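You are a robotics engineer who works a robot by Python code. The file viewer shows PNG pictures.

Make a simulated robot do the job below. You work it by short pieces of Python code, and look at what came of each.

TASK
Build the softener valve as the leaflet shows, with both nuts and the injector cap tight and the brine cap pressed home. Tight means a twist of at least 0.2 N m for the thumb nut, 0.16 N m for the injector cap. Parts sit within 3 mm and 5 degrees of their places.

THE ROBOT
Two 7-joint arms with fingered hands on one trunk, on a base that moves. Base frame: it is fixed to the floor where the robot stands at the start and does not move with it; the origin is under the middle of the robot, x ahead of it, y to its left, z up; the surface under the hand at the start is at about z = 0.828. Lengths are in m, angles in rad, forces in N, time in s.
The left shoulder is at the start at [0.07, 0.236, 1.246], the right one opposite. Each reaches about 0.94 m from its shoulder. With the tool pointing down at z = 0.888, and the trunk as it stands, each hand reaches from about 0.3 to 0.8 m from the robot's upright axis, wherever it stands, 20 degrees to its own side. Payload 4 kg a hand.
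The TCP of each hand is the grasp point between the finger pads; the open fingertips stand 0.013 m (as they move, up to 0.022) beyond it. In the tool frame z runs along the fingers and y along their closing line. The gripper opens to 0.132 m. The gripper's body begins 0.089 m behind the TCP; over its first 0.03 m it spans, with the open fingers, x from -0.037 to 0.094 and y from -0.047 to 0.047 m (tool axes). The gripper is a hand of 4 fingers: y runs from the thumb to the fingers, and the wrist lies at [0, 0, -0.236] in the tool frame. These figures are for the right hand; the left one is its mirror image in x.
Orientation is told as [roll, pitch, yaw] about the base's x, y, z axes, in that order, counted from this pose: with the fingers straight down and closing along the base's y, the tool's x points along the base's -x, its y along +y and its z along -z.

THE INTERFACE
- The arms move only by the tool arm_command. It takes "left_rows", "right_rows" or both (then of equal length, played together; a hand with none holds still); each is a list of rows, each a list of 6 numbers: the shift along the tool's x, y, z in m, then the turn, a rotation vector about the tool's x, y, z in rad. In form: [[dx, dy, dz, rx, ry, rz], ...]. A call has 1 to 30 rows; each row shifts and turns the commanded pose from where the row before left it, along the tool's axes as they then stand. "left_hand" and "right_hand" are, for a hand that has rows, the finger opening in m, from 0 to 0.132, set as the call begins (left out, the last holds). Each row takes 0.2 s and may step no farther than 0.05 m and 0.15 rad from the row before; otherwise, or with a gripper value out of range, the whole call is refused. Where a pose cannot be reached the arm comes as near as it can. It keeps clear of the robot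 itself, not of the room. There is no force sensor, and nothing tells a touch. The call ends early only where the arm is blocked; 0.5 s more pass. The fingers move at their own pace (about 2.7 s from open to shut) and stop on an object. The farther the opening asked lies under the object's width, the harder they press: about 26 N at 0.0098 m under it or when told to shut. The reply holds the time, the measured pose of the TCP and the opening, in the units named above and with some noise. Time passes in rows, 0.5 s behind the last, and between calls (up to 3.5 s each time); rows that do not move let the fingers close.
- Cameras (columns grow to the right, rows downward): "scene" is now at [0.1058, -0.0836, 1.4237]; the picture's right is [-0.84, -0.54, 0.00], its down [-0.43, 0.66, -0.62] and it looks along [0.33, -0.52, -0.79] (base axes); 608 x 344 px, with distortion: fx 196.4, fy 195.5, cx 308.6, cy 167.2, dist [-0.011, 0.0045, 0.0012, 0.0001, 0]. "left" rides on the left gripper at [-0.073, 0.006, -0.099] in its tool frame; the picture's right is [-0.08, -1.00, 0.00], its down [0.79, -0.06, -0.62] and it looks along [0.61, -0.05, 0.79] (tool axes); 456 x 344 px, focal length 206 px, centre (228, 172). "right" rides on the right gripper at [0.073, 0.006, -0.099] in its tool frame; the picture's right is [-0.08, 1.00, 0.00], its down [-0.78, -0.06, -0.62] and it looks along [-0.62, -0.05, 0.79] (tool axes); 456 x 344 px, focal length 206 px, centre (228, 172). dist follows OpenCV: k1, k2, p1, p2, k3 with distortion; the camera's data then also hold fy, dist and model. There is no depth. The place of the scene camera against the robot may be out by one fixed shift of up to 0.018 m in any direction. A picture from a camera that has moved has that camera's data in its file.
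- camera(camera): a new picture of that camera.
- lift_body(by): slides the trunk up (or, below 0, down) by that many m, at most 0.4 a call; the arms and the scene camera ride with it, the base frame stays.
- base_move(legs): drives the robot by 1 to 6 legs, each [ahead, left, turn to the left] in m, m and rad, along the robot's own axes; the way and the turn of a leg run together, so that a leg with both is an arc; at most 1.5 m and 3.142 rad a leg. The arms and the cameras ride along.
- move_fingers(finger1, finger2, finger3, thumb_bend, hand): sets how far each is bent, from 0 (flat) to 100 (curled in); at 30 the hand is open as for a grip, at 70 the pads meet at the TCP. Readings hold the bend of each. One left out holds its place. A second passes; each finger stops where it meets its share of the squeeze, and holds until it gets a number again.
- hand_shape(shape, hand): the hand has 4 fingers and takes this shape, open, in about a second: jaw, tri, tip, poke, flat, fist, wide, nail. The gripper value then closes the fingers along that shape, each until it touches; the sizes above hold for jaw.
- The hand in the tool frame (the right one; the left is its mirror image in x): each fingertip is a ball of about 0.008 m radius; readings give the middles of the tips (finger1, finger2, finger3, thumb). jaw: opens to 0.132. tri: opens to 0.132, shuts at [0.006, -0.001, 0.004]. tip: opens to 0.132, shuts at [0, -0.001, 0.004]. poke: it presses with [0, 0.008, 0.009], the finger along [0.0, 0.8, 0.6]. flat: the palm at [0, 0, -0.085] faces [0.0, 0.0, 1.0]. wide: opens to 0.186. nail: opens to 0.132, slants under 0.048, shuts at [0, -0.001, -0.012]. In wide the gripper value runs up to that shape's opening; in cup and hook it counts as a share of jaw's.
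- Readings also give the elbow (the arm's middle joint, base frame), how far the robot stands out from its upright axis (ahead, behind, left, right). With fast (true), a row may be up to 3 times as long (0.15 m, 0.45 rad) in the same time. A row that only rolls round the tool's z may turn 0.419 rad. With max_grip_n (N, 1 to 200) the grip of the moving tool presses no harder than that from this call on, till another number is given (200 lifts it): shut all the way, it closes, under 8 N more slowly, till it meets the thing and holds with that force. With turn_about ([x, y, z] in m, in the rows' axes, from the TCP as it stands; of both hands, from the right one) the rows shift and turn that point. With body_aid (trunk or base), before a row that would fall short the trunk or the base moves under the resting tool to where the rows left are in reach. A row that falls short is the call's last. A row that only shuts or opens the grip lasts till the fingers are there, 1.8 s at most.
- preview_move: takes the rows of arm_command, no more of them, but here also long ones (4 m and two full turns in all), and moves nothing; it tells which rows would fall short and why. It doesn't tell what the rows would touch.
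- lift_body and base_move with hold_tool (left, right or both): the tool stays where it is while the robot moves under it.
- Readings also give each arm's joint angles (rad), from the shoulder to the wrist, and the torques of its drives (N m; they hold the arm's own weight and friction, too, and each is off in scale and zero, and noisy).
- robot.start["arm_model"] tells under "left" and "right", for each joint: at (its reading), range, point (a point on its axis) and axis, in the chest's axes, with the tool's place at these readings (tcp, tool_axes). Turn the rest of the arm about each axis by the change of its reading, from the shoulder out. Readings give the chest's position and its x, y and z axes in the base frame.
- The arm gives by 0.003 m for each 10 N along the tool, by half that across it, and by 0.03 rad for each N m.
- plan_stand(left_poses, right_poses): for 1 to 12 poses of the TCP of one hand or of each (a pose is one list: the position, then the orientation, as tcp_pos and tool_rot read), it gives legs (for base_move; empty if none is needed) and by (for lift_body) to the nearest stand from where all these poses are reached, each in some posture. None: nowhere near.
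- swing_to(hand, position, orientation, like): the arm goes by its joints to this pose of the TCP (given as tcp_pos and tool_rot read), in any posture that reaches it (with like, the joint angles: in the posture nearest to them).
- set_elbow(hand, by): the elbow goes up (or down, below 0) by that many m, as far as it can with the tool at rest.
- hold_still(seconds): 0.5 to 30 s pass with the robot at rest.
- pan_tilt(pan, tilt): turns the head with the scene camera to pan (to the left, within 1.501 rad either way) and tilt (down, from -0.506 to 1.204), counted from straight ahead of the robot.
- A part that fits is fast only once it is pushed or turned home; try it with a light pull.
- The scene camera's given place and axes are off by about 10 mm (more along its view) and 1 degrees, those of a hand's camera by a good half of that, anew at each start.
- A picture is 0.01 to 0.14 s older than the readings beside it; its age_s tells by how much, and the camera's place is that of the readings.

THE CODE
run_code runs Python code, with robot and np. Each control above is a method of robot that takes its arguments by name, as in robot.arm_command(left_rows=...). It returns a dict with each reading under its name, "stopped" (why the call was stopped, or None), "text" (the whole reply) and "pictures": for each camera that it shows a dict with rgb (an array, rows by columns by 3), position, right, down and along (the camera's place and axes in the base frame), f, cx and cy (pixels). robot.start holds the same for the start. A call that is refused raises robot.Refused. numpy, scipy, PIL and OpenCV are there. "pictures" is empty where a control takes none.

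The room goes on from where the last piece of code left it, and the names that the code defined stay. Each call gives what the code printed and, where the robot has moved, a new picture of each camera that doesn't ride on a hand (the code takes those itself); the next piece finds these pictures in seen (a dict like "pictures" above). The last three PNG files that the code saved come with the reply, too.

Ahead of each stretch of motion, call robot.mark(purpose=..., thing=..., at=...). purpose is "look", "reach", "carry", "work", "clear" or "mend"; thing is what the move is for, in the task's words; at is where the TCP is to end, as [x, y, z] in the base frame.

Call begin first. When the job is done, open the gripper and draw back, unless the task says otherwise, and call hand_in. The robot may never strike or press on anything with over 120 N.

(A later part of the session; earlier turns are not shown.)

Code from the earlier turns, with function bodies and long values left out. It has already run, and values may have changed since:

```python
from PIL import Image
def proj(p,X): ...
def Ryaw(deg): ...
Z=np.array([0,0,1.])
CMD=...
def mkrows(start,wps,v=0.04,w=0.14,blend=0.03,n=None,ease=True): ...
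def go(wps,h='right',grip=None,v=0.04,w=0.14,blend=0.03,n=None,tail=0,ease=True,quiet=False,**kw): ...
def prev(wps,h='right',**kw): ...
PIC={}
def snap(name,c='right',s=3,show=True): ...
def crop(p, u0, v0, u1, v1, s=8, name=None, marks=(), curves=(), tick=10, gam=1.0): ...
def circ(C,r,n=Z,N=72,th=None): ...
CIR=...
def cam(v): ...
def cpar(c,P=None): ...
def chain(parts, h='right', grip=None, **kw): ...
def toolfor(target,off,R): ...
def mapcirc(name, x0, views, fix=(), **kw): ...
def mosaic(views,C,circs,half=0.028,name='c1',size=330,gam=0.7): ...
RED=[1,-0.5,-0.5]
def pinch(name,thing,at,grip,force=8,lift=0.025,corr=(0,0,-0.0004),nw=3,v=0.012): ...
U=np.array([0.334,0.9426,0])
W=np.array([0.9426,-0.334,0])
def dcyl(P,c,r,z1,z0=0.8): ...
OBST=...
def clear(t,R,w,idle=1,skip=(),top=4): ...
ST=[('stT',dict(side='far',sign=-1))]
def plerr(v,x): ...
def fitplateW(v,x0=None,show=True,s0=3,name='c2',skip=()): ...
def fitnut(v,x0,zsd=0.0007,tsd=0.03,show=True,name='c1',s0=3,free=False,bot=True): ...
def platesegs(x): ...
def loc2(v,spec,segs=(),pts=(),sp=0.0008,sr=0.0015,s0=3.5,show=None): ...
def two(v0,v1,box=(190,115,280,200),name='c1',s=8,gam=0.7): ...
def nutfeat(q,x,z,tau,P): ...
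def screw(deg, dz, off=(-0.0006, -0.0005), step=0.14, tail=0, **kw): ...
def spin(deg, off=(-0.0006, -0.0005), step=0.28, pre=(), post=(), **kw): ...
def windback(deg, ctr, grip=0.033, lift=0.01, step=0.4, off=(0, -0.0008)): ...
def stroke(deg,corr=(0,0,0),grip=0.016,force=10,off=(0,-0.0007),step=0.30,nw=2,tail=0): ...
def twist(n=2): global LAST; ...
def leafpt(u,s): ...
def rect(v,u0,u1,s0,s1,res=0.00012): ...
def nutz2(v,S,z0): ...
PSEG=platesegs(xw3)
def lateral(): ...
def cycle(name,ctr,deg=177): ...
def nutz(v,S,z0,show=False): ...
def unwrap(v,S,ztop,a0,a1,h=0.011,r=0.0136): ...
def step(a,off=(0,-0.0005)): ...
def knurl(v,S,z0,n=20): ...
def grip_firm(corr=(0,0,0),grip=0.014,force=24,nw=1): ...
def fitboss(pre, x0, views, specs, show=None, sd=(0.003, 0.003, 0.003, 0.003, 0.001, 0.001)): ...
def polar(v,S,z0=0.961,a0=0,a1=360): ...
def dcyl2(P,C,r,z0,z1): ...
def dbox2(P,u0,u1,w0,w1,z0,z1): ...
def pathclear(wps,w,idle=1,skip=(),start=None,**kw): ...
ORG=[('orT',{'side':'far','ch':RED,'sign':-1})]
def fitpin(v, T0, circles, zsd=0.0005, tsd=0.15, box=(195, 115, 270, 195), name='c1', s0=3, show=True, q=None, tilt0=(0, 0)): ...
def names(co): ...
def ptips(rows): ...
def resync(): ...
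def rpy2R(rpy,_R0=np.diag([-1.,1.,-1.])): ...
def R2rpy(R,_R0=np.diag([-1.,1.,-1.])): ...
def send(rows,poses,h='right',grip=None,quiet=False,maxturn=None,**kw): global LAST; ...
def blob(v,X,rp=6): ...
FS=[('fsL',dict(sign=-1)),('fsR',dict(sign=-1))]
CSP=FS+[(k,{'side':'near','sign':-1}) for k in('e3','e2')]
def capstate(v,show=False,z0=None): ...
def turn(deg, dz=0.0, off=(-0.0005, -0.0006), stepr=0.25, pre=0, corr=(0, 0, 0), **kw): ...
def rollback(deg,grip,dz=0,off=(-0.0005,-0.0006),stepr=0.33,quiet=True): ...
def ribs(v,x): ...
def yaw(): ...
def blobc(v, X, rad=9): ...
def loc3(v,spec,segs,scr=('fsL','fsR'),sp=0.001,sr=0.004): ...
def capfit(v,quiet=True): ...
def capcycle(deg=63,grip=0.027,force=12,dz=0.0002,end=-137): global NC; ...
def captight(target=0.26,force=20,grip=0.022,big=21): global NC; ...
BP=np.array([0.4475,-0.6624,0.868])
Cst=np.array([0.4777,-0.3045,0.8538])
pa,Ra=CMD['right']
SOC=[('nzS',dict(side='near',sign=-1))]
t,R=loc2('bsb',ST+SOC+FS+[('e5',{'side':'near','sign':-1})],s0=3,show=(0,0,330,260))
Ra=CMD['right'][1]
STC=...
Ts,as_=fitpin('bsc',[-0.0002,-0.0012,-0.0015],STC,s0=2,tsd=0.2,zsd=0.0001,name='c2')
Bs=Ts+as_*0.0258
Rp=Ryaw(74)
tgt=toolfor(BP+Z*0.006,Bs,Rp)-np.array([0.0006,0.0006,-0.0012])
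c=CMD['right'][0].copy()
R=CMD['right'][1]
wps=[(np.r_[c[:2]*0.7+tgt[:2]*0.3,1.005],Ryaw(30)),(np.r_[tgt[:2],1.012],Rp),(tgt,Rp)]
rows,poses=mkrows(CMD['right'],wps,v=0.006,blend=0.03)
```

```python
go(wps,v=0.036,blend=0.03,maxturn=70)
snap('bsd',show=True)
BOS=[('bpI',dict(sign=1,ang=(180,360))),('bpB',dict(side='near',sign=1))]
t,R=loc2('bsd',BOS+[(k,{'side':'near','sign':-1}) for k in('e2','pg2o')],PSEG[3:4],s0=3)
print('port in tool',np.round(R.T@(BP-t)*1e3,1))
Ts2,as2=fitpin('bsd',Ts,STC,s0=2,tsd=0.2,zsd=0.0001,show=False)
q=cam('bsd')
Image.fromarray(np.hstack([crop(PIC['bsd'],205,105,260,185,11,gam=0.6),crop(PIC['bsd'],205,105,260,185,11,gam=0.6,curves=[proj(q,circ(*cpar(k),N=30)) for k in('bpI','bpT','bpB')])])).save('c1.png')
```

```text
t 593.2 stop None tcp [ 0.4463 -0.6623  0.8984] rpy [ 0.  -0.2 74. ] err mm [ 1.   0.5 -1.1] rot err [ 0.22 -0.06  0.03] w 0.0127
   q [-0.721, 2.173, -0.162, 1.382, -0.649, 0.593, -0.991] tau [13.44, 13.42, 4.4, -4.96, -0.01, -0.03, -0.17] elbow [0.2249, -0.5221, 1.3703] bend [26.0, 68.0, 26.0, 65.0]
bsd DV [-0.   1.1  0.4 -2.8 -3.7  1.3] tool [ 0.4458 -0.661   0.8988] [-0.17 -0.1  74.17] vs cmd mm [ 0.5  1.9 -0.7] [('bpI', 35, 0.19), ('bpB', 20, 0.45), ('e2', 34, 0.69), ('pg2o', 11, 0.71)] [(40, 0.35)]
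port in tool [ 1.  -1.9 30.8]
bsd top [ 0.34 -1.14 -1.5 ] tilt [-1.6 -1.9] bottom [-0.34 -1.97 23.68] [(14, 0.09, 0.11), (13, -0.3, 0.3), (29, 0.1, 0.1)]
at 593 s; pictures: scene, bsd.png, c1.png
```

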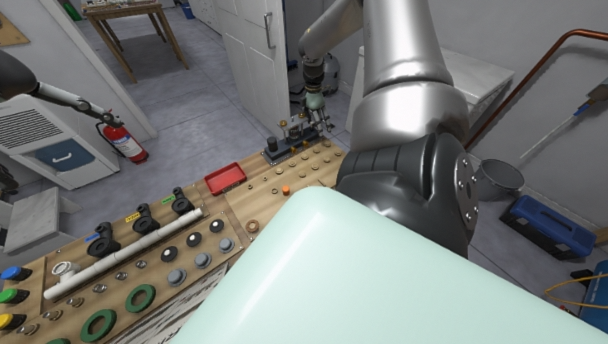

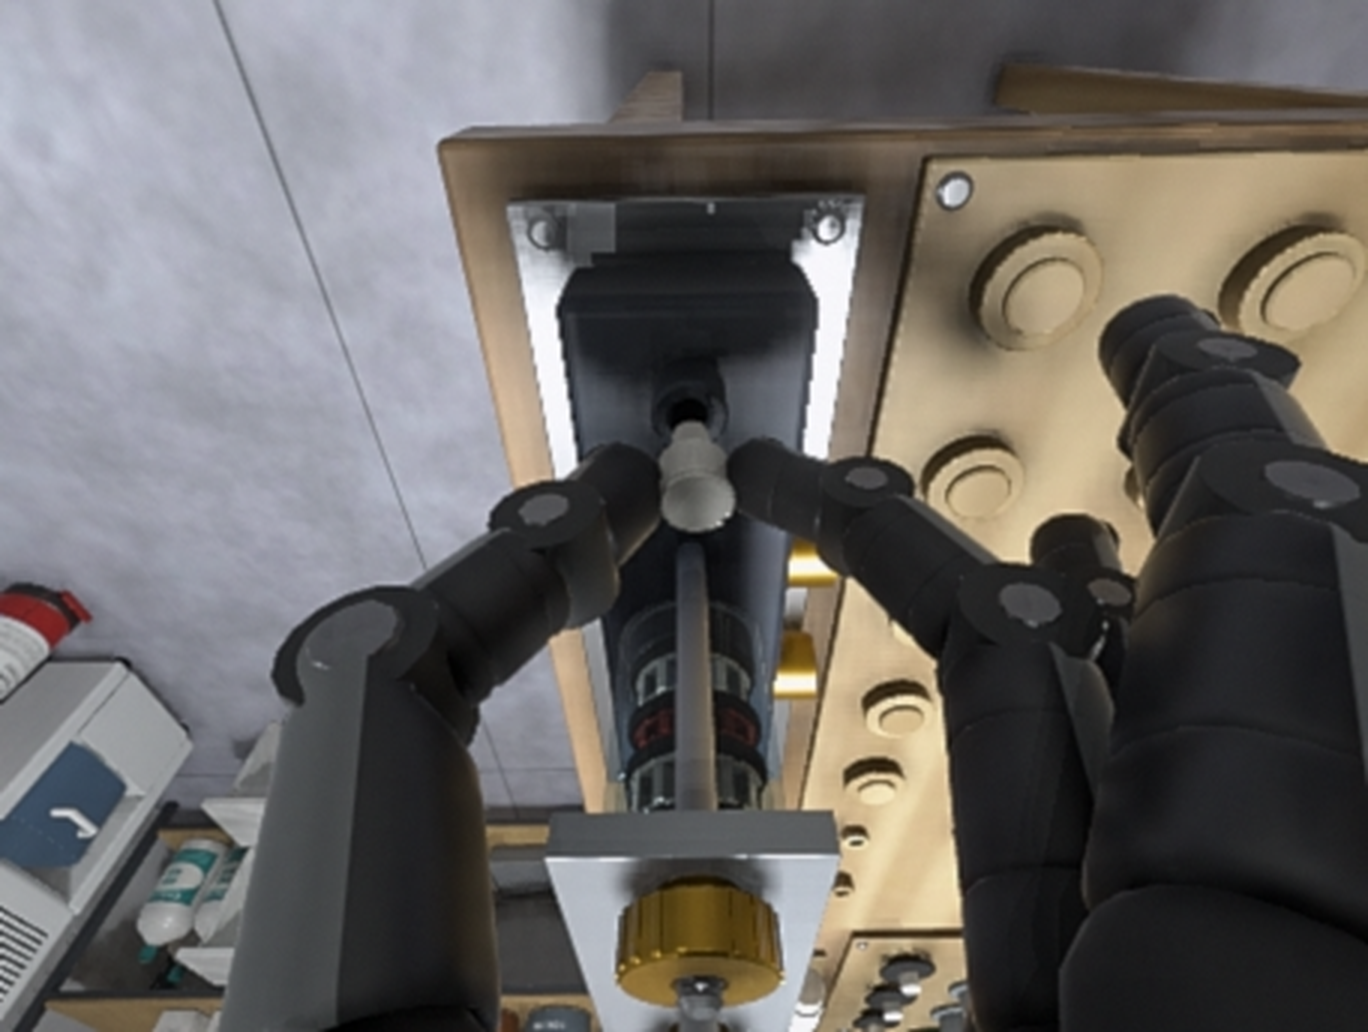

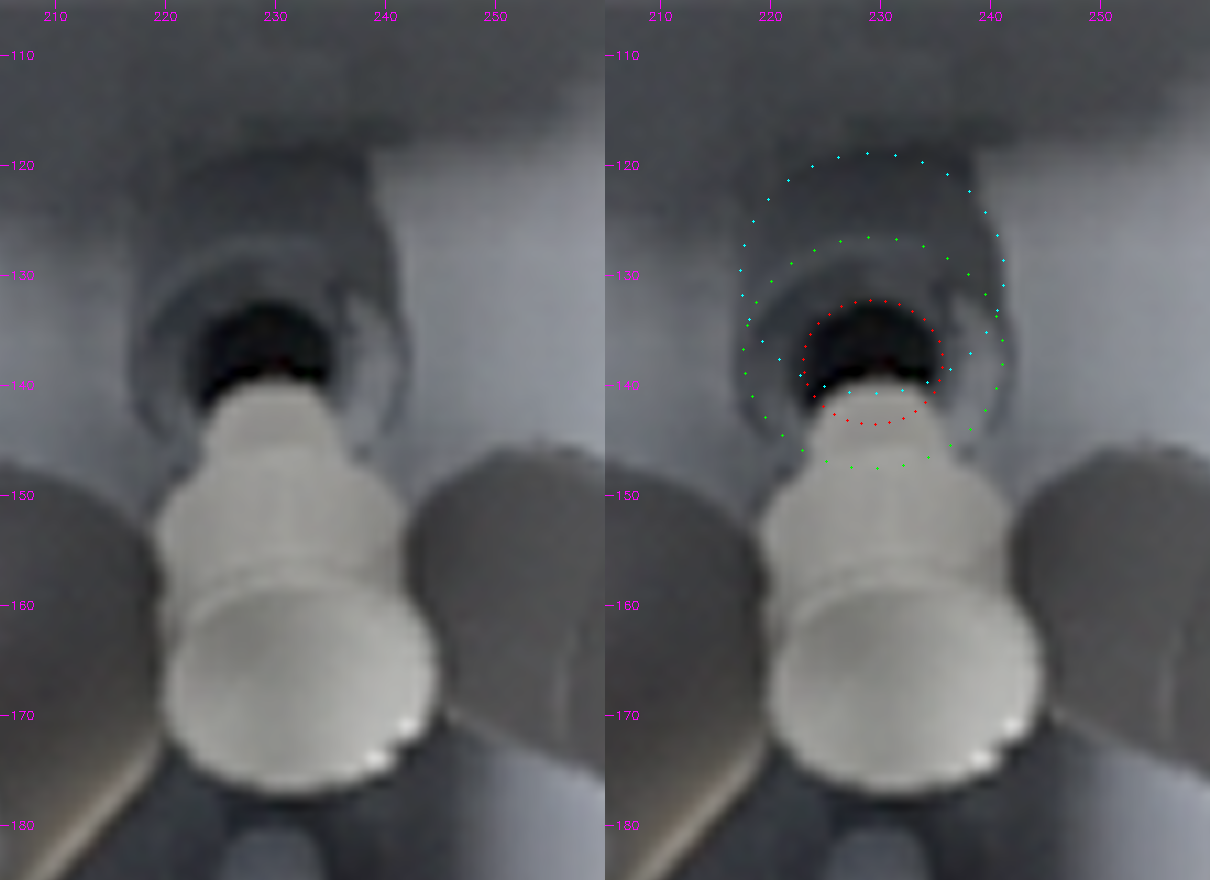

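```python
pa,Ra=CMD['right'];pb=pa+Ra@np.array([0.0012,0.0,0])
go([(pb-Z*0.005,Ra)],v=0.004)
snap('bse',show=False)
def bploc(v):
    t,R=loc2(v,BOS+[(k,{'side':'near','sign':-1}) for k in('e2',)],PSEG[3:4],s0=2.5);print('port in tool',np.round(R.T@(BP-t)*1e3,1));return t,R
t,R=bploc('bse')
Ts2,as2=fitpin('bse',Ts,STC,s0=2,tsd=0.2,zsd=0.0001,show=False)
q=cam('bse')
Image.fromarray(np.hstack([crop(PIC['bse'],205,105,260,185,11,gam=0.6),crop(PIC['bse'],205,105,260,185,11,gam=0.6,curves=[proj(q,circ(*cpar(k),N=30)) for k in('bpI','bpT','bpB')])])).save('c1.png')
```

```text
t 593.9 stop None tcp [ 0.4466 -0.6634  0.8944] rpy [ 0.1 -0.2 74. ] err mm [ 1.6  0.6 -0.1] rot err [0.25 0.05 0.03] w 0.0127
   q [-0.74, 2.171, -0.154, 1.372, -0.641, 0.592, -0.99] tau [12.5, 12.75, 4.83, -5.33, -0.01, -0.01, -0.11] elbow [0.2217, -0.5264, 1.3674] bend [26.0, 68.0, 26.0, 65.0]
bse DV [-0.2  1.   1.4 -1.9 -2.6  1.6] tool [ 0.446  -0.6622  0.8942] [-0.16 -0.05 74.26] vs cmd mm [ 1.   1.8 -0.3] [('bpI', 34, 0.37), ('bpB', 22, 0.42), ('e2', 33, 0.68)] [(34, 0.23)]
port in tool [-0.2 -1.5 26.2]
bse top [-0.03 -1.47 -1.5 ] tilt [ 0.2 -1. ] bottom [ 0.05 -1.9  23.7 ] [(8, 0.21, 0.3), (14, -0.31, 0.31), (29, 0.03, 0.1)]
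at 594 s; pictures: scene, c1.png
```

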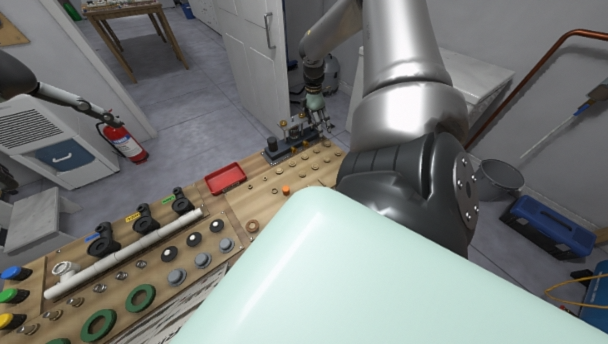

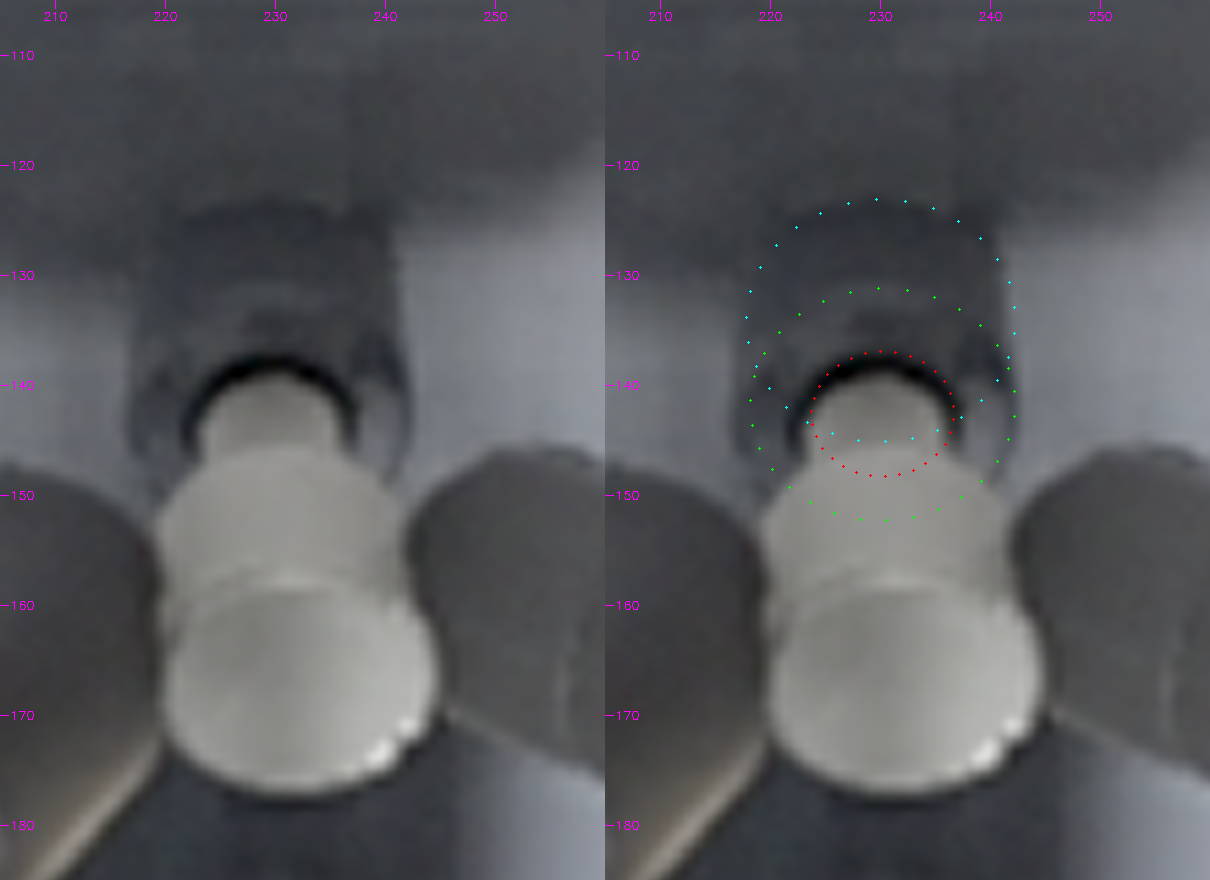

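```python
pa,Ra=CMD['right']
go([(pa-Z*0.0145,Ra)],v=0.0035)
snap('bsf',show=False)
t,R=loc2('bsf',[('bpB',dict(side='near',sign=1)),('bpT',dict(side='near',sign=-1)),('e2',{'side':'near','sign':-1})],PSEG[3:4],s0=2.5);print('port in tool',np.round(R.T@(BP-t)*1e3,1))
two('bse','bsf',box=(195,105,270,195),gam=0.6)
```

```text
t 595.3 stop None tcp [ 0.4458 -0.663   0.8808] rpy [ 0.  -0.2 74. ] err mm [0.8 1.  0.8] rot err [ 0.22 -0.06  0.03] w 0.0127
   q [-0.782, 2.161, -0.134, 1.361, -0.621, 0.579, -0.983] tau [12.51, 12.05, 4.12, -5.0, 0.01, 0.19, -0.16] elbow [0.224, -0.5257, 1.3581] bend [26.0, 68.0, 26.0, 65.0]
bsf DV [-0.3 -1.4 -0.3  0.5  0.5 -1.3] tool [ 0.4456 -0.6643  0.8799] [ 0.04 -0.21 74.09] vs cmd mm [ 0.6 -0.4 -0.1] [('bpB', 7, 0.42), ('bpT', 31, 0.18), ('e2', 21, 0.6)] [(18, 0.6)]
port in tool [-2.4 -1.3 11.9]
at 595 s; pictures: scene, c1.png
```

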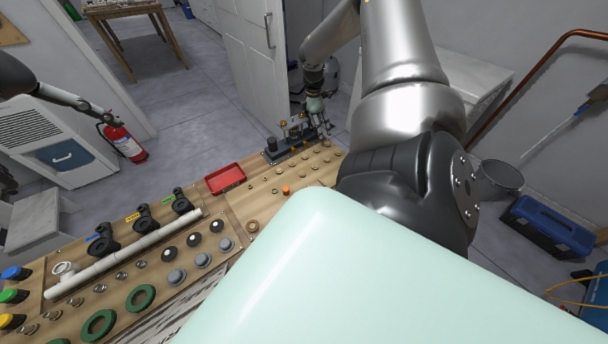

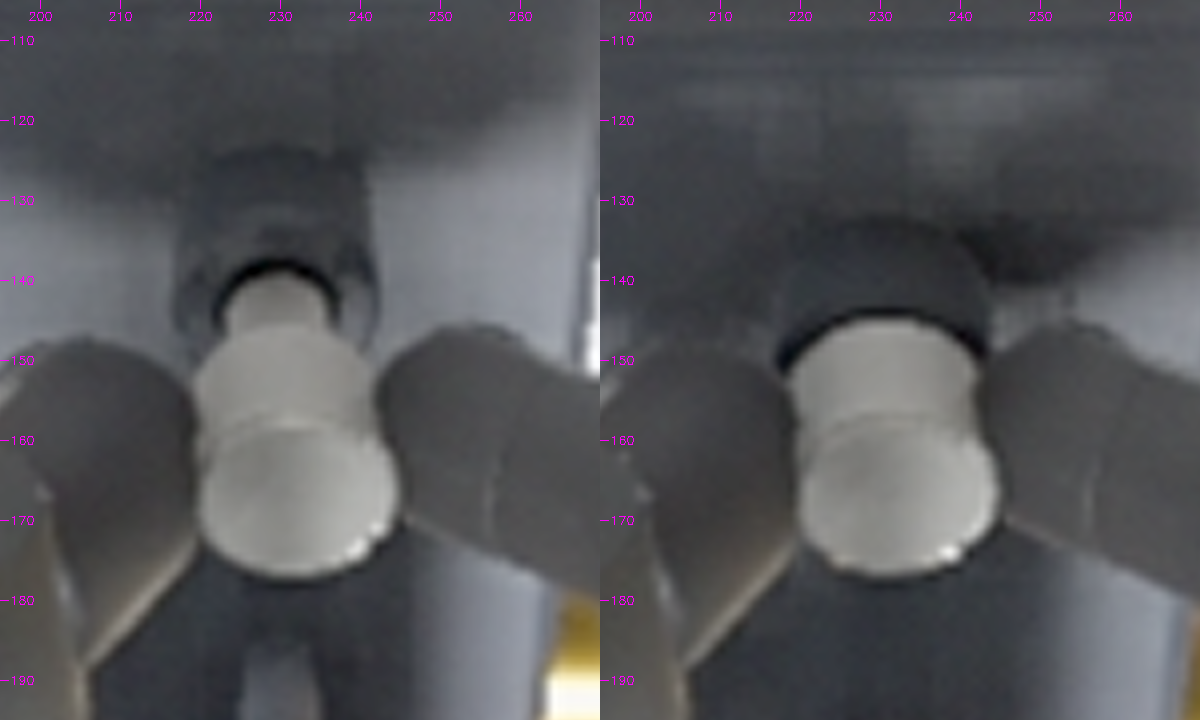

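```python
pa,Ra=CMD['right']
go([(pa-Z*0.0026,Ra)],v=0.002)
snap('bsg',show=False)
two('bsf','bsg',box=(195,105,270,195),gam=0.6)
```

```text
t 596.0 stop None tcp [ 0.4454 -0.663   0.8792] rpy [ 0.  -0.2 73.9] err mm [0.4 1.  1.8] rot err [ 0.22 -0.06 -0.09] w 0.013
   q [-0.792, 2.162, -0.129, 1.354, -0.618, 0.583, -0.981] tau [11.15, 12.07, 4.09, -4.26, 0.17, 0.14, -0.07] elbow [0.2265, -0.5262, 1.357] bend [26.0, 68.0, 26.0, 65.0]
at 596 s; pictures: scene, c1.png
```

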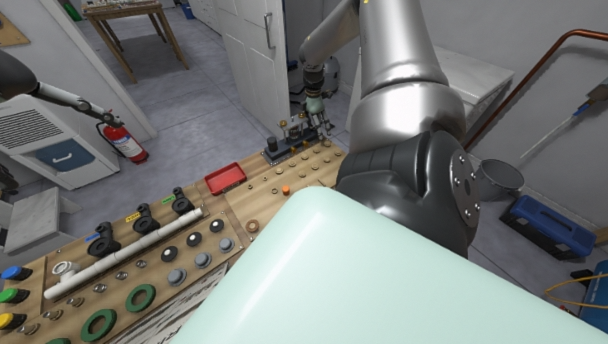

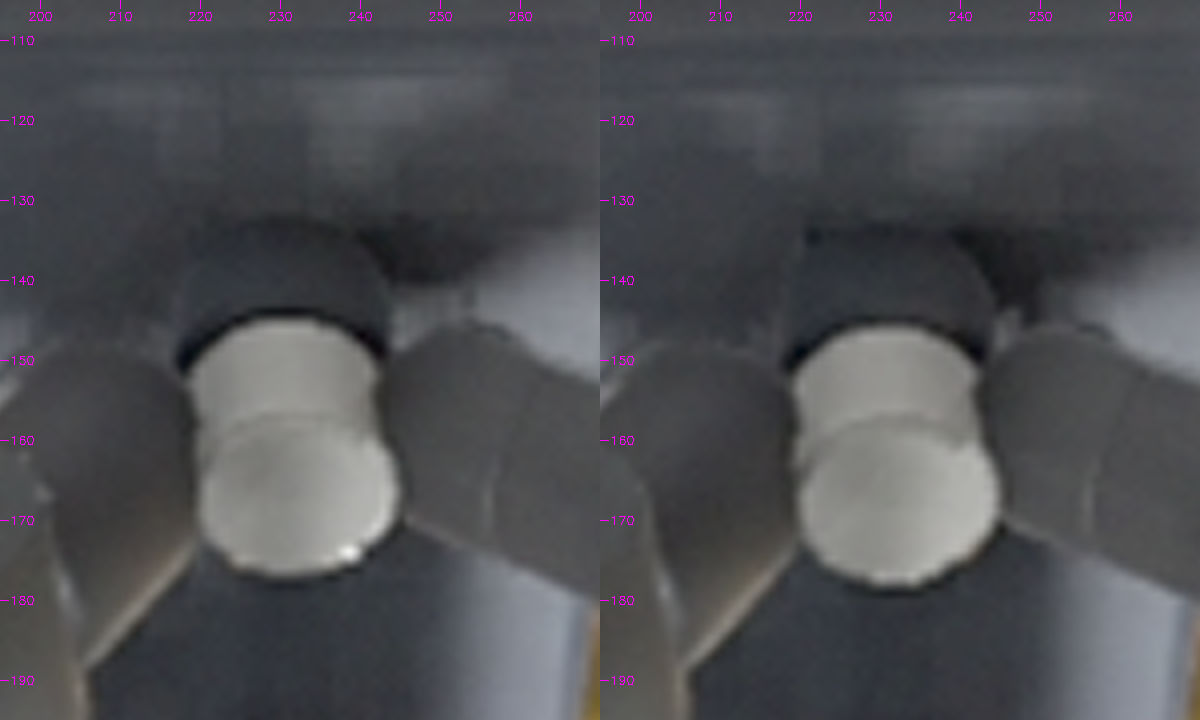

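```python
del OBST['stem'];OBST['boss']=lambda P:np.minimum(dcyl(P,BP,0.009,0.868),dcyl(P,BP,0.0077,0.8812))
loc3('cq2b',CSP,PSEG[2:3])
xo=mapcirc('orT',CIR['orT'],['sca','scb','thf','nB2','z0','cq2b','nza'],side='far',ch=RED,sign=-1)
xob=mapcirc('orB',np.r_[xo[:2],0.8283,0.0121],['sca','scb','thf','nB2','z0','cq2b','nza','nzb'],side='near',ch=RED,sign=-1)
mosaic(['sca','scb','thf','nB2','z0','cq2b','nza','s4a'],np.r_[xo[:2],0.843],['orT','orB'],half=0.027,name='c2')
Co=np.r_[xo[:2],0.857]
for yw in(0,10,20,30,40,100,110,120,130,140): print(yw,clear(np.r_[Co[:2],0.8545],Ryaw(yw),0.036,1,skip=('orange',),top=2),clear(np.r_[Co[:2],0.8545],Ryaw(yw),0.02,25,skip=('orange',),top=1))
```

```text
cq2b DV [-0.5  1.4 -1.9  7.7  2.2 33.5] tool [ 0.5132 -0.4796  0.9068] [  -0.75    0.23 -135.08] [('fsL', 72, 0.22), ('fsR', 72, 0.11), ('e3', 34, 0.1), ('e2', 33, 0.18)] [(33, 0.35)]
orT [ 0.3576 -0.3571  0.8565  0.0119] [('sca', 33, 0.1), ('scb', 34, 0.2), ('thf', 34, 0.1), ('nB2', 13, 0.1), ('z0', 34, 0.2), ('cq2b', 31, 0.5), ('nza', 15, 0.1)]
orB [ 0.3577 -0.3571  0.8289  0.012 ] [('sca', 33, 0.22), ('scb', 33, 0.27), ('thf', 33, 0.3), ('nB2', 33, 0.29), ('z0', 25, 0.48), ('cq2b', 33, 0.75), ('nza', 33, 0.3), ('nzb', 32, 0.21)]
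0 [(36.7, 'brown', 'f3'), (39.3, 'leaflet', 'f1')] [(38.8, 'leaflet', 'f1')]
10 [(26.6, 'leaflet', 'f1'), (33.9, 'brown', 'f3')] [(29.3, 'leaflet', 'f1')]
20 [(15.8, 'leaflet', 'f1'), (38.3, 'brown', 'f3')] [(21.4, 'leaflet', 'f1')]
30 [(7.1, 'leaflet', 'f1'), (48.9, 'brown', 'f3')] [(15.3, 'leaflet', 'f1')]
40 [(1.0, 'leaflet', 'f1'), (63.6, 'brown', 'f3')] [(11.1, 'leaflet', 'f1')]
100 [(0.5, 'leaflet', 'f3'), (92.0, 'plate', 'palm')] [(10.8, 'leaflet', 'f3')]
110 [(6.4, 'leaflet', 'f3'), (89.1, 'inj', 'palm')] [(14.8, 'leaflet', 'f3')]
120 [(14.8, 'leaflet', 'f3'), (87.7, 'inj', 'palm')] [(20.7, 'leaflet', 'f3')]
130 [(25.5, 'leaflet', 'f3'), (91.0, 'inj', 'palm')] [(28.5, 'leaflet', 'f3')]
140 [(38.0, 'leaflet', 'f3'), (94.6, 'inj', 'palm')] [(37.8, 'leaflet', 'f3')]
at 596 s; pictures: c2.png
```

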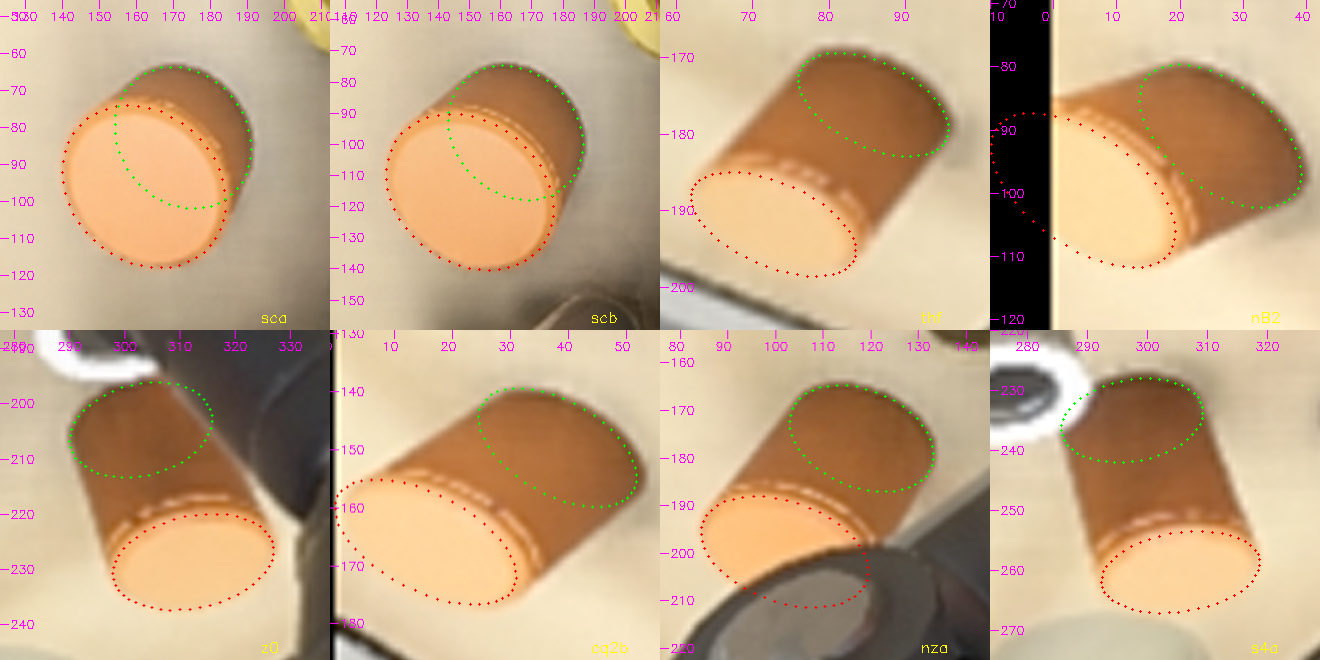

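```python
def uw(u,w,z): return np.r_[(U*u+W*w)[:2],z]
c=CMD['right'][0].copy();R=CMD['right'][1];Ro=Ryaw(12)
hov=np.r_[Co[:2]-(Ro@np.array([0,-0.0006,0]))[:2]+[-0.0006,-0.0014],0.879]
wps=[(np.r_[c[:2],0.915],R),(uw(-0.468,0.535,0.925),Ryaw(68)),(np.r_[hov[:2]+[0.008,-0.015],0.915],Ryaw(15)),(hov,Ro)]
print(c@U,c@W,pathclear(wps,0.036,1,skip=('boss',),blend=0.025));print(pathclear(wps[1:],0.036,1,start=list(wps[0]),blend=0.025))
prev(wps)
```

```text
-0.4772479662301662 0.6411956557926287 [('body', (12.2, 'f2', [0.445, -0.664, 0.882])), ('orange', (13.3, 'f2', [0.357, -0.358, 0.879])), ('nutA', (14.2, 'palm', [0.445, -0.664, 0.882])), ('stud1', (18.6, 'palm', [0.445, -0.664, 0.882]))]
[('orange', (13.3, 'f2', [0.357, -0.358, 0.879])), ('plate', (21.1, 'th', [0.384, -0.636, 0.921])), ('boss', (22.4, 'th', [0.434, -0.659, 0.916])), ('nutA', (23.4, 'th', [0.405, -0.646, 0.919]))]
6 every row is in reach
right fingertips at the last pose, as now bent (base frame): [[0.318, -0.286, 0.874], [0.355, -0.346, 0.873], [0.363, -0.277, 0.874], [0.36, -0.373, 0.875]]
at 596 s; pictures: scene
```

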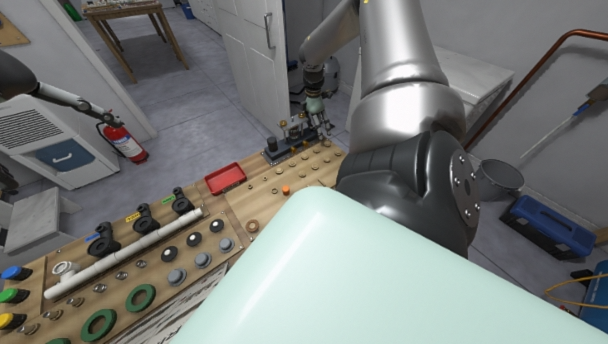

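```python
robot.mark(purpose='reach',thing='brine cap',at=[float(hov[0]),float(hov[1]),0.855])
chain([('wait',1),(wps,dict(v=0.034,blend=0.025))],grip=0.036,maxturn=70)
snap('oca',show=True)
OS=ORG+[('orB',dict(side='near',ch=RED,sign=-1))]
t,R=loc2('oca',OS+SOC+FS+[(k,{'side':'near','sign':-1}) for k in('e5','e4')],s0=3,show=(60,0,360,260));print('cap in tool',np.round(R.T@(Co-t)*1e3,1))
```

```text
t 600.5 stop None tcp [ 0.3563 -0.3575  0.8793] rpy [-0.2  0.1 12.3] err mm [-0.6  0.4  0.3] rot err [-0.24  0.01  0.32] w 0.038
   q [-0.695, 2.15, 0.211, 2.323, -0.871, -0.033, 0.794] tau [11.5, 7.92, 5.97, -0.58, 0.05, 0.17, -0.15] elbow [0.219, -0.5238, 1.3817] bend [7.0, 59.0, 7.0, 59.0]
oca DV [ 1.9  0.8 -0.6 -0.4  0.  -1.8] tool [ 0.359  -0.3563  0.8765] [-0.27  0.06 12.26] vs cmd mm [ 2.1  1.6 -2.5] [('orT', 33, 0.48), ('orB', 33, 0.2), ('nzS', 33, 0.63), ('fsL', 21, 0.11), ('e4', 23, 0.25)] []
cap in tool [ 1.5 -0.4 19.5]
at 601 s; pictures: scene, oca.png, c1.png
```

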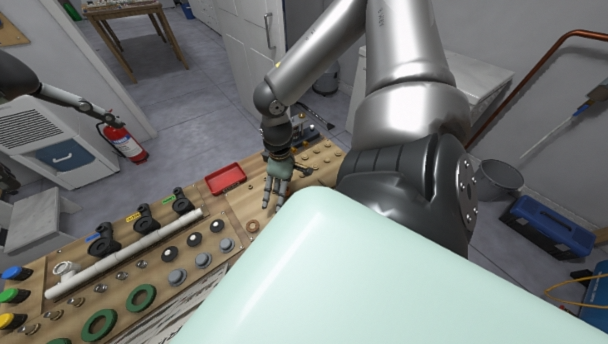

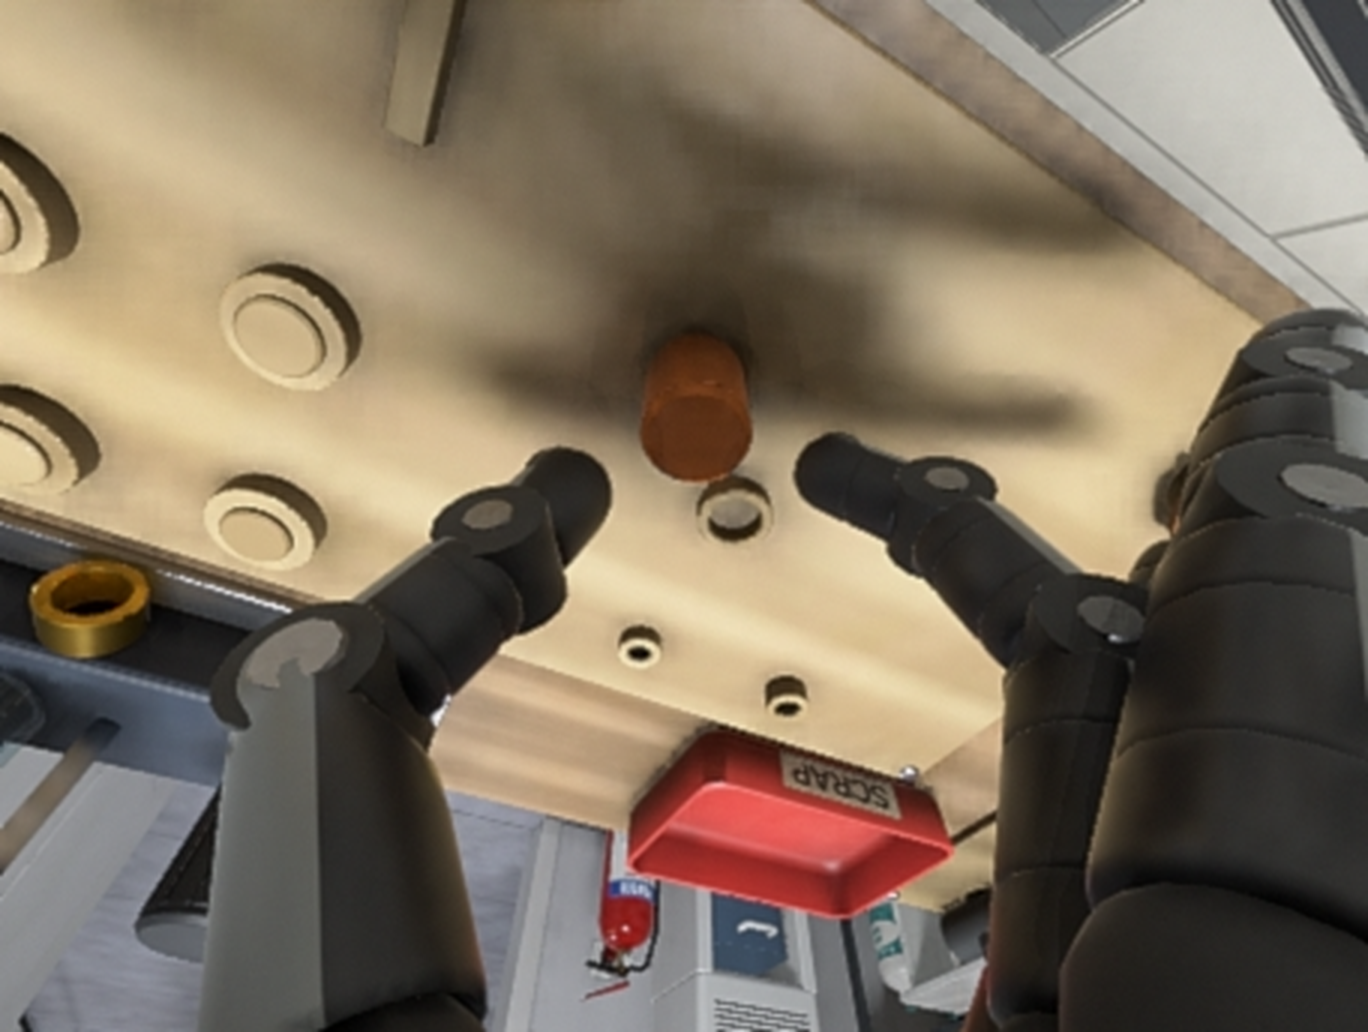

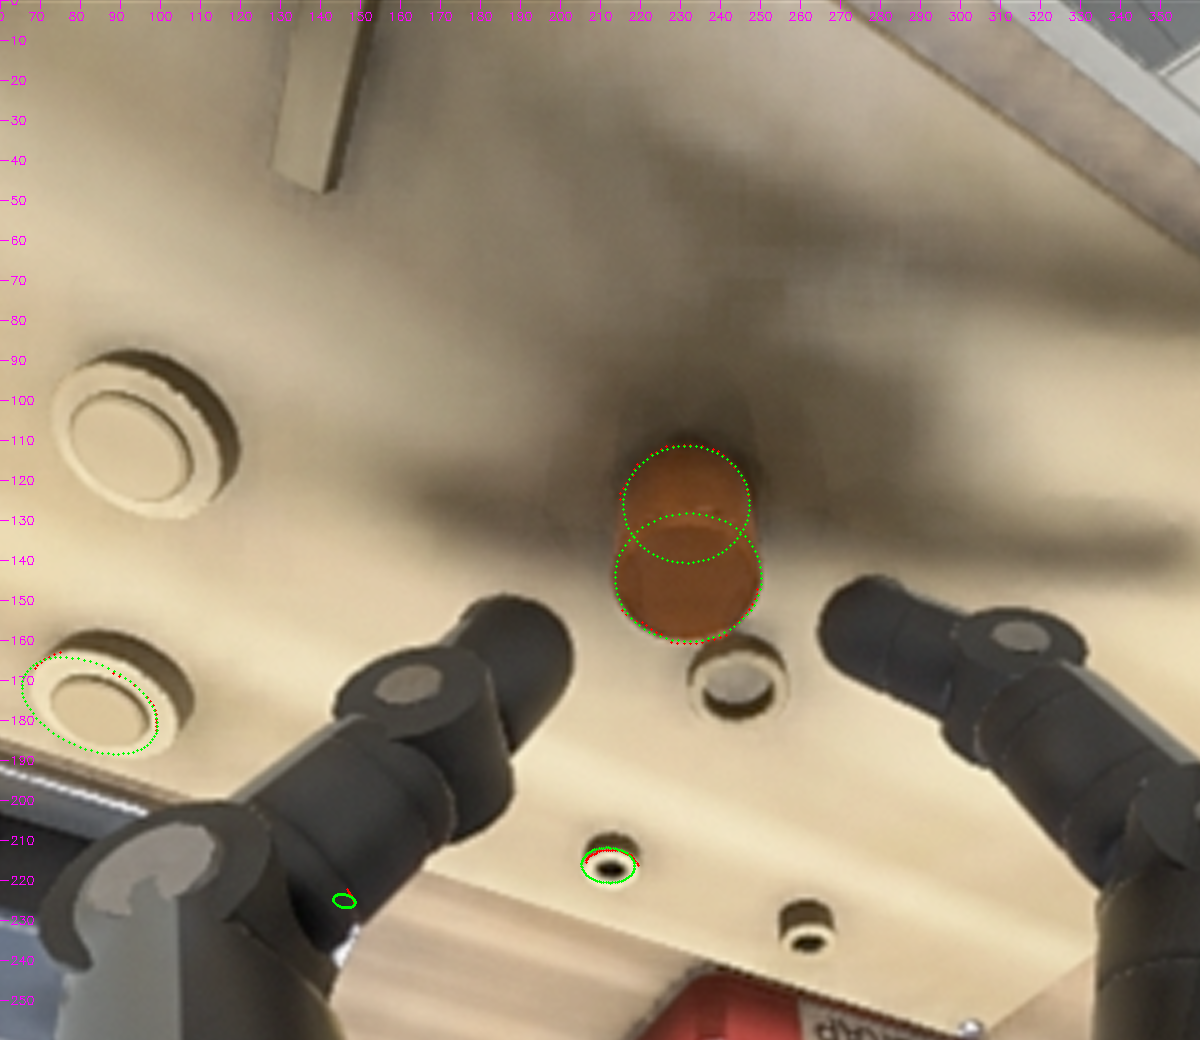

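```python
pa,Ra=CMD['right'];c=pa+Ra@np.array([0.0009,0.0001,0]);c[2]=0.8560
go([(c,Ra)],v=0.013,grip=0.033)
snap('ocb',show=False)
for v in('oca','ocb'):
    t,R=loc2(v,OS+SOC+[(k,{'side':'near','sign':-1}) for k in('e3','pg2o')],s0=3);print('cap in tool',np.round(R.T@(Co-t)*1e3,1))
OCC=[(0.0005,0.0119,dict(ang=(25,155),ch=RED,sign=-1)),(0.0281,0.012,dict(ang=(195,345),ch=RED,sign=-1))]
To,ao=fitpin('ocb',R.T@(Co-t),OCC,s0=2,zsd=0.0001,box=(190,105,280,200))
```

```text
t 601.6 stop None tcp [ 0.3579 -0.3577  0.8545] rpy [-0.2  0.1 12.4] err mm [ 1.9  0.3 -1.5] rot err [-0.25  0.06  0.38] w 0.033
   q [-0.787, 2.155, 0.222, 2.29, -0.824, -0.08, 0.773] tau [11.46, 7.4, 5.72, -0.21, 0.0, 0.02, -0.15] elbow [0.2336, -0.5186, 1.3622] bend [2.0, 61.0, 1.0, 60.0]
oca DV [ 1.6  0.4  0.3  0.9  3.1 -3.2] tool [ 0.3584 -0.3567  0.8772] [-0.16  0.21 12.18] vs cmd mm [ 2.4  1.3 21.2] [('orT', 33, 0.5), ('orB', 32, 0.81), ('nzS', 34, 0.33), ('e3', 25, 0.42), ('pg2o', 21, 0.5)] []
cap in tool [ 0.8 -0.2 20.2]
ocb DV [ 1.1  1.3 -1.5  0.6  2.6 -2.1] tool [ 0.3587 -0.3574  0.8528] [-0.09  0.21 12.3 ] vs cmd mm [ 2.8  0.7 -3.2] [('orT', 32, 0.39), ('orB', 34, 0.12), ('nzS', 33, 0.4)] []
cap in tool [ 1.1  0.5 -4.2]
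ocb top [ 1.35  0.39 -4.18] tilt [-1.1  0. ] bottom [ 0.83  0.41 23.91] [(29, 0.01, 0.27), (30, -0.01, 0.19)]
at 602 s; pictures: scene, c1.png
```

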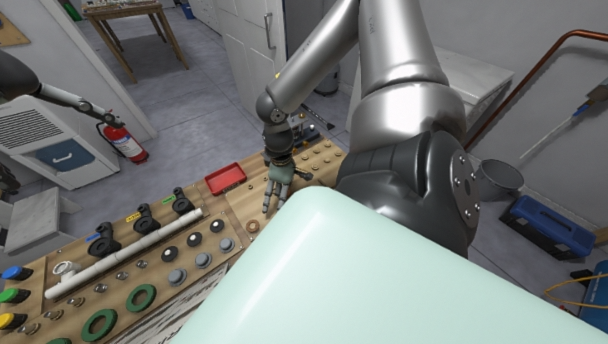

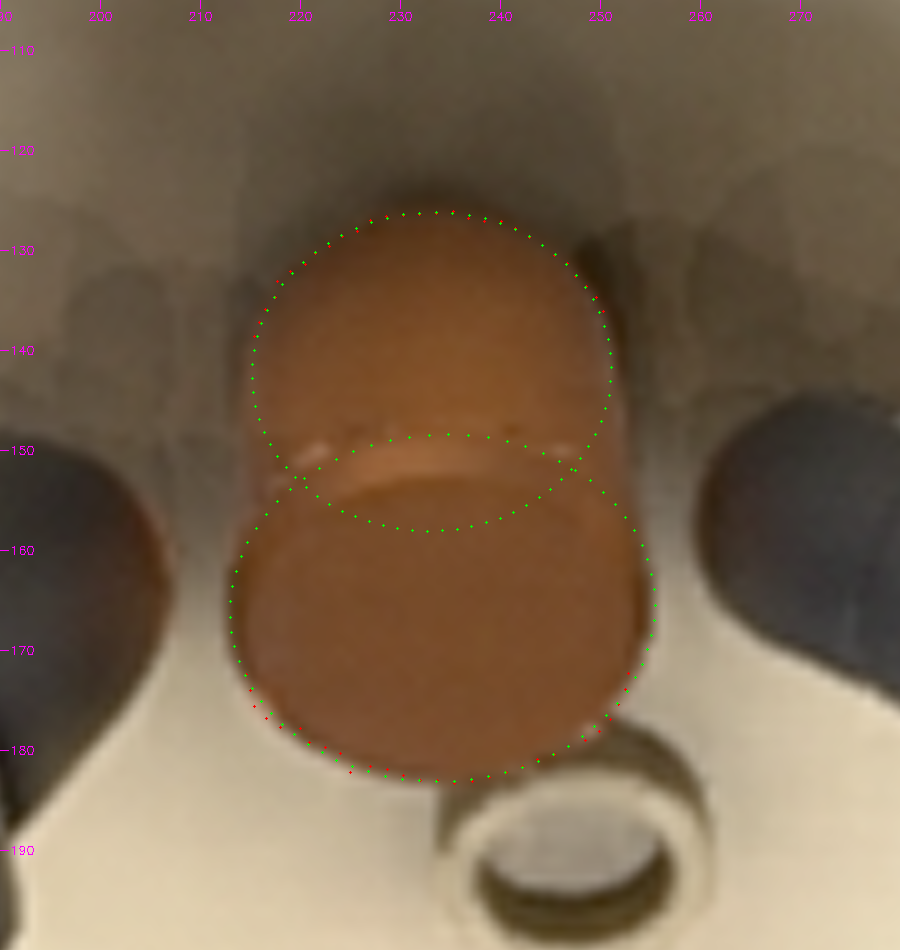

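```python
Ra=CMD['right'][1]
pinch('oc','brine cap',[0.4475,-0.6624,0.885],0.012,force=10,lift=0.025,corr=Ra@np.array([0.0008,0.0010,-0.0006]),nw=3,v=0.014)
To2,ao2=fitpin('occ',[0.0002,-0.0006,-0.004],OCC,s0=3,zsd=0.0001,box=(190,105,280,200))
```

```text
t 603.5 stop None tcp [ 0.3545 -0.3567  0.8826] rpy [ 0.1  0.1 12. ] err mm [-0.5  0.5  1. ] rot err [0.04 0.07 0.03] w 0.022
   q [-0.675, 2.143, 0.206, 2.328, -0.88, -0.024, 0.798] tau [11.15, 8.66, 6.12, -0.63, -0.18, 0.11, -0.1] elbow [0.2147, -0.5256, 1.3763] bend [17.0, 65.0, 23.0, 63.0]
[[0.0235, 0.0879, -0.0004], [-0.0003, 0.0176, 0.0051], [-0.0235, 0.0825, 0.0018], [-0.0003, -0.0201, 0.0042]]
occ top [ 2.34 -1.27 -4.  ] tilt [-3.5  0.9] bottom [ 0.6  -0.83 24.04] [(14, 0.0, 0.24), (29, 0.01, 0.1)]
at 603 s; pictures: scene, c1.png
```

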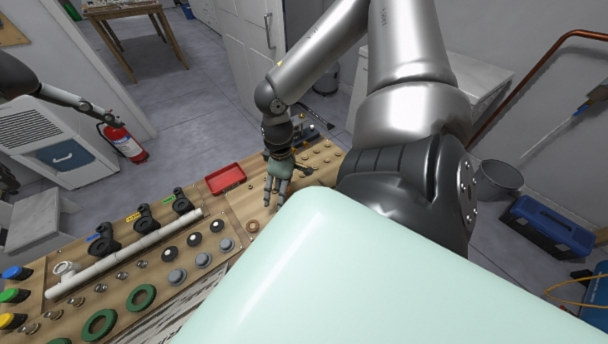

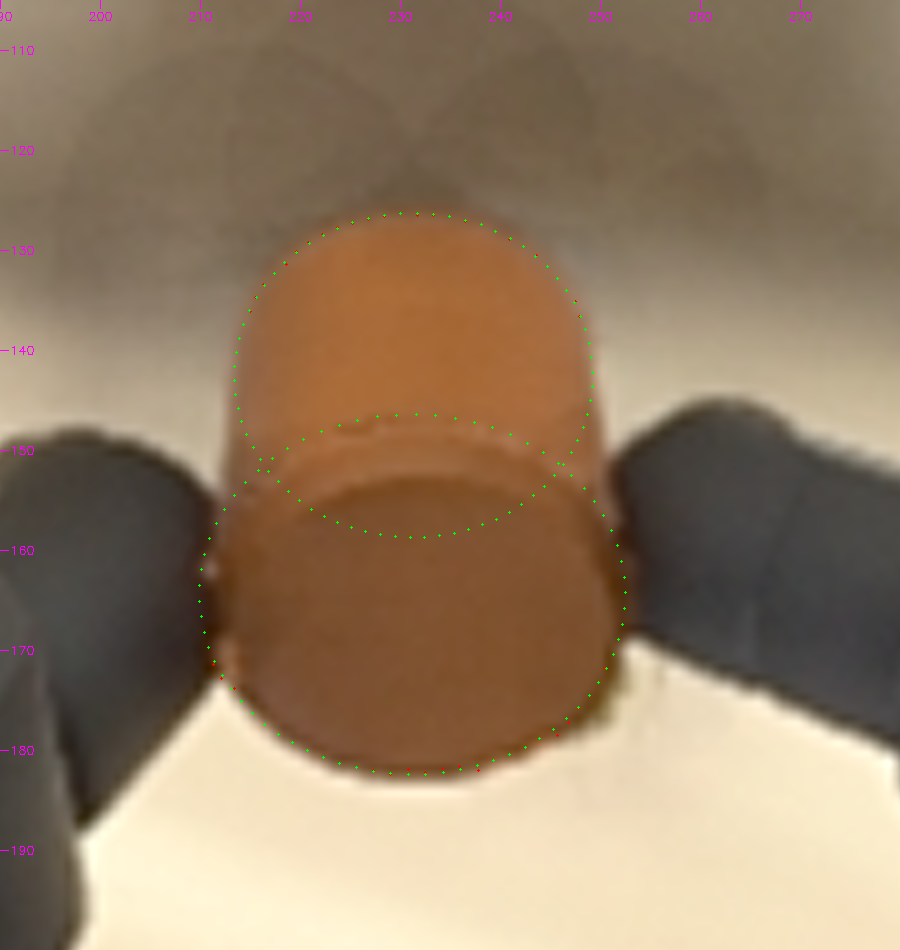

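```python
del OBST['orange']
Bo=np.array([0.0005,-0.00085,0.0243]);Rp=Ryaw(74);BT=np.r_[BP[:2],0.881]
tgt=toolfor(BT+Z*0.005,Bo,Rp)-np.array([0.0007,0.0018,-0.0006])
c=CMD['right'][0].copy();R=CMD['right'][1]
wps=[(np.r_[c[:2]+[0.008,-0.03],0.92],Ryaw(16)),(uw(-0.468,0.535,0.928),Ryaw(70)),(np.r_[tgt[:2],0.928],Rp),(tgt,Rp)]
print(tgt,pathclear(wps,0.022,25,blend=0.025))
go(wps,v=0.033,blend=0.025,maxturn=70)
snap('ocd',show=True)
```

```text
[ 0.4461 -0.6635  0.9109] [('boss', (19.1, 'th', [0.446, -0.663, 0.911])), ('plate', (20.9, 'th', [0.39, -0.638, 0.928])), ('nutA', (23.2, 'th', [0.411, -0.648, 0.928])), ('stud1', (32.1, 'th', [0.404, -0.645, 0.928]))]
t 606.9 stop None tcp [ 0.4482 -0.6623  0.9093] rpy [ 0.  -0.2 73.8] err mm [ 2.1  1.2 -1.6] rot err [ 0.17 -0.05 -0.2 ] w 0.0216
   q [-0.702, 2.15, -0.106, 1.36, -0.747, 0.588, -1.045] tau [12.34, 13.36, 5.39, -4.95, 0.03, -0.08, -0.07] elbow [0.2143, -0.5259, 1.3671] bend [25.0, 65.0, 26.0, 63.0]
at 607 s; pictures: scene, ocd.png
```

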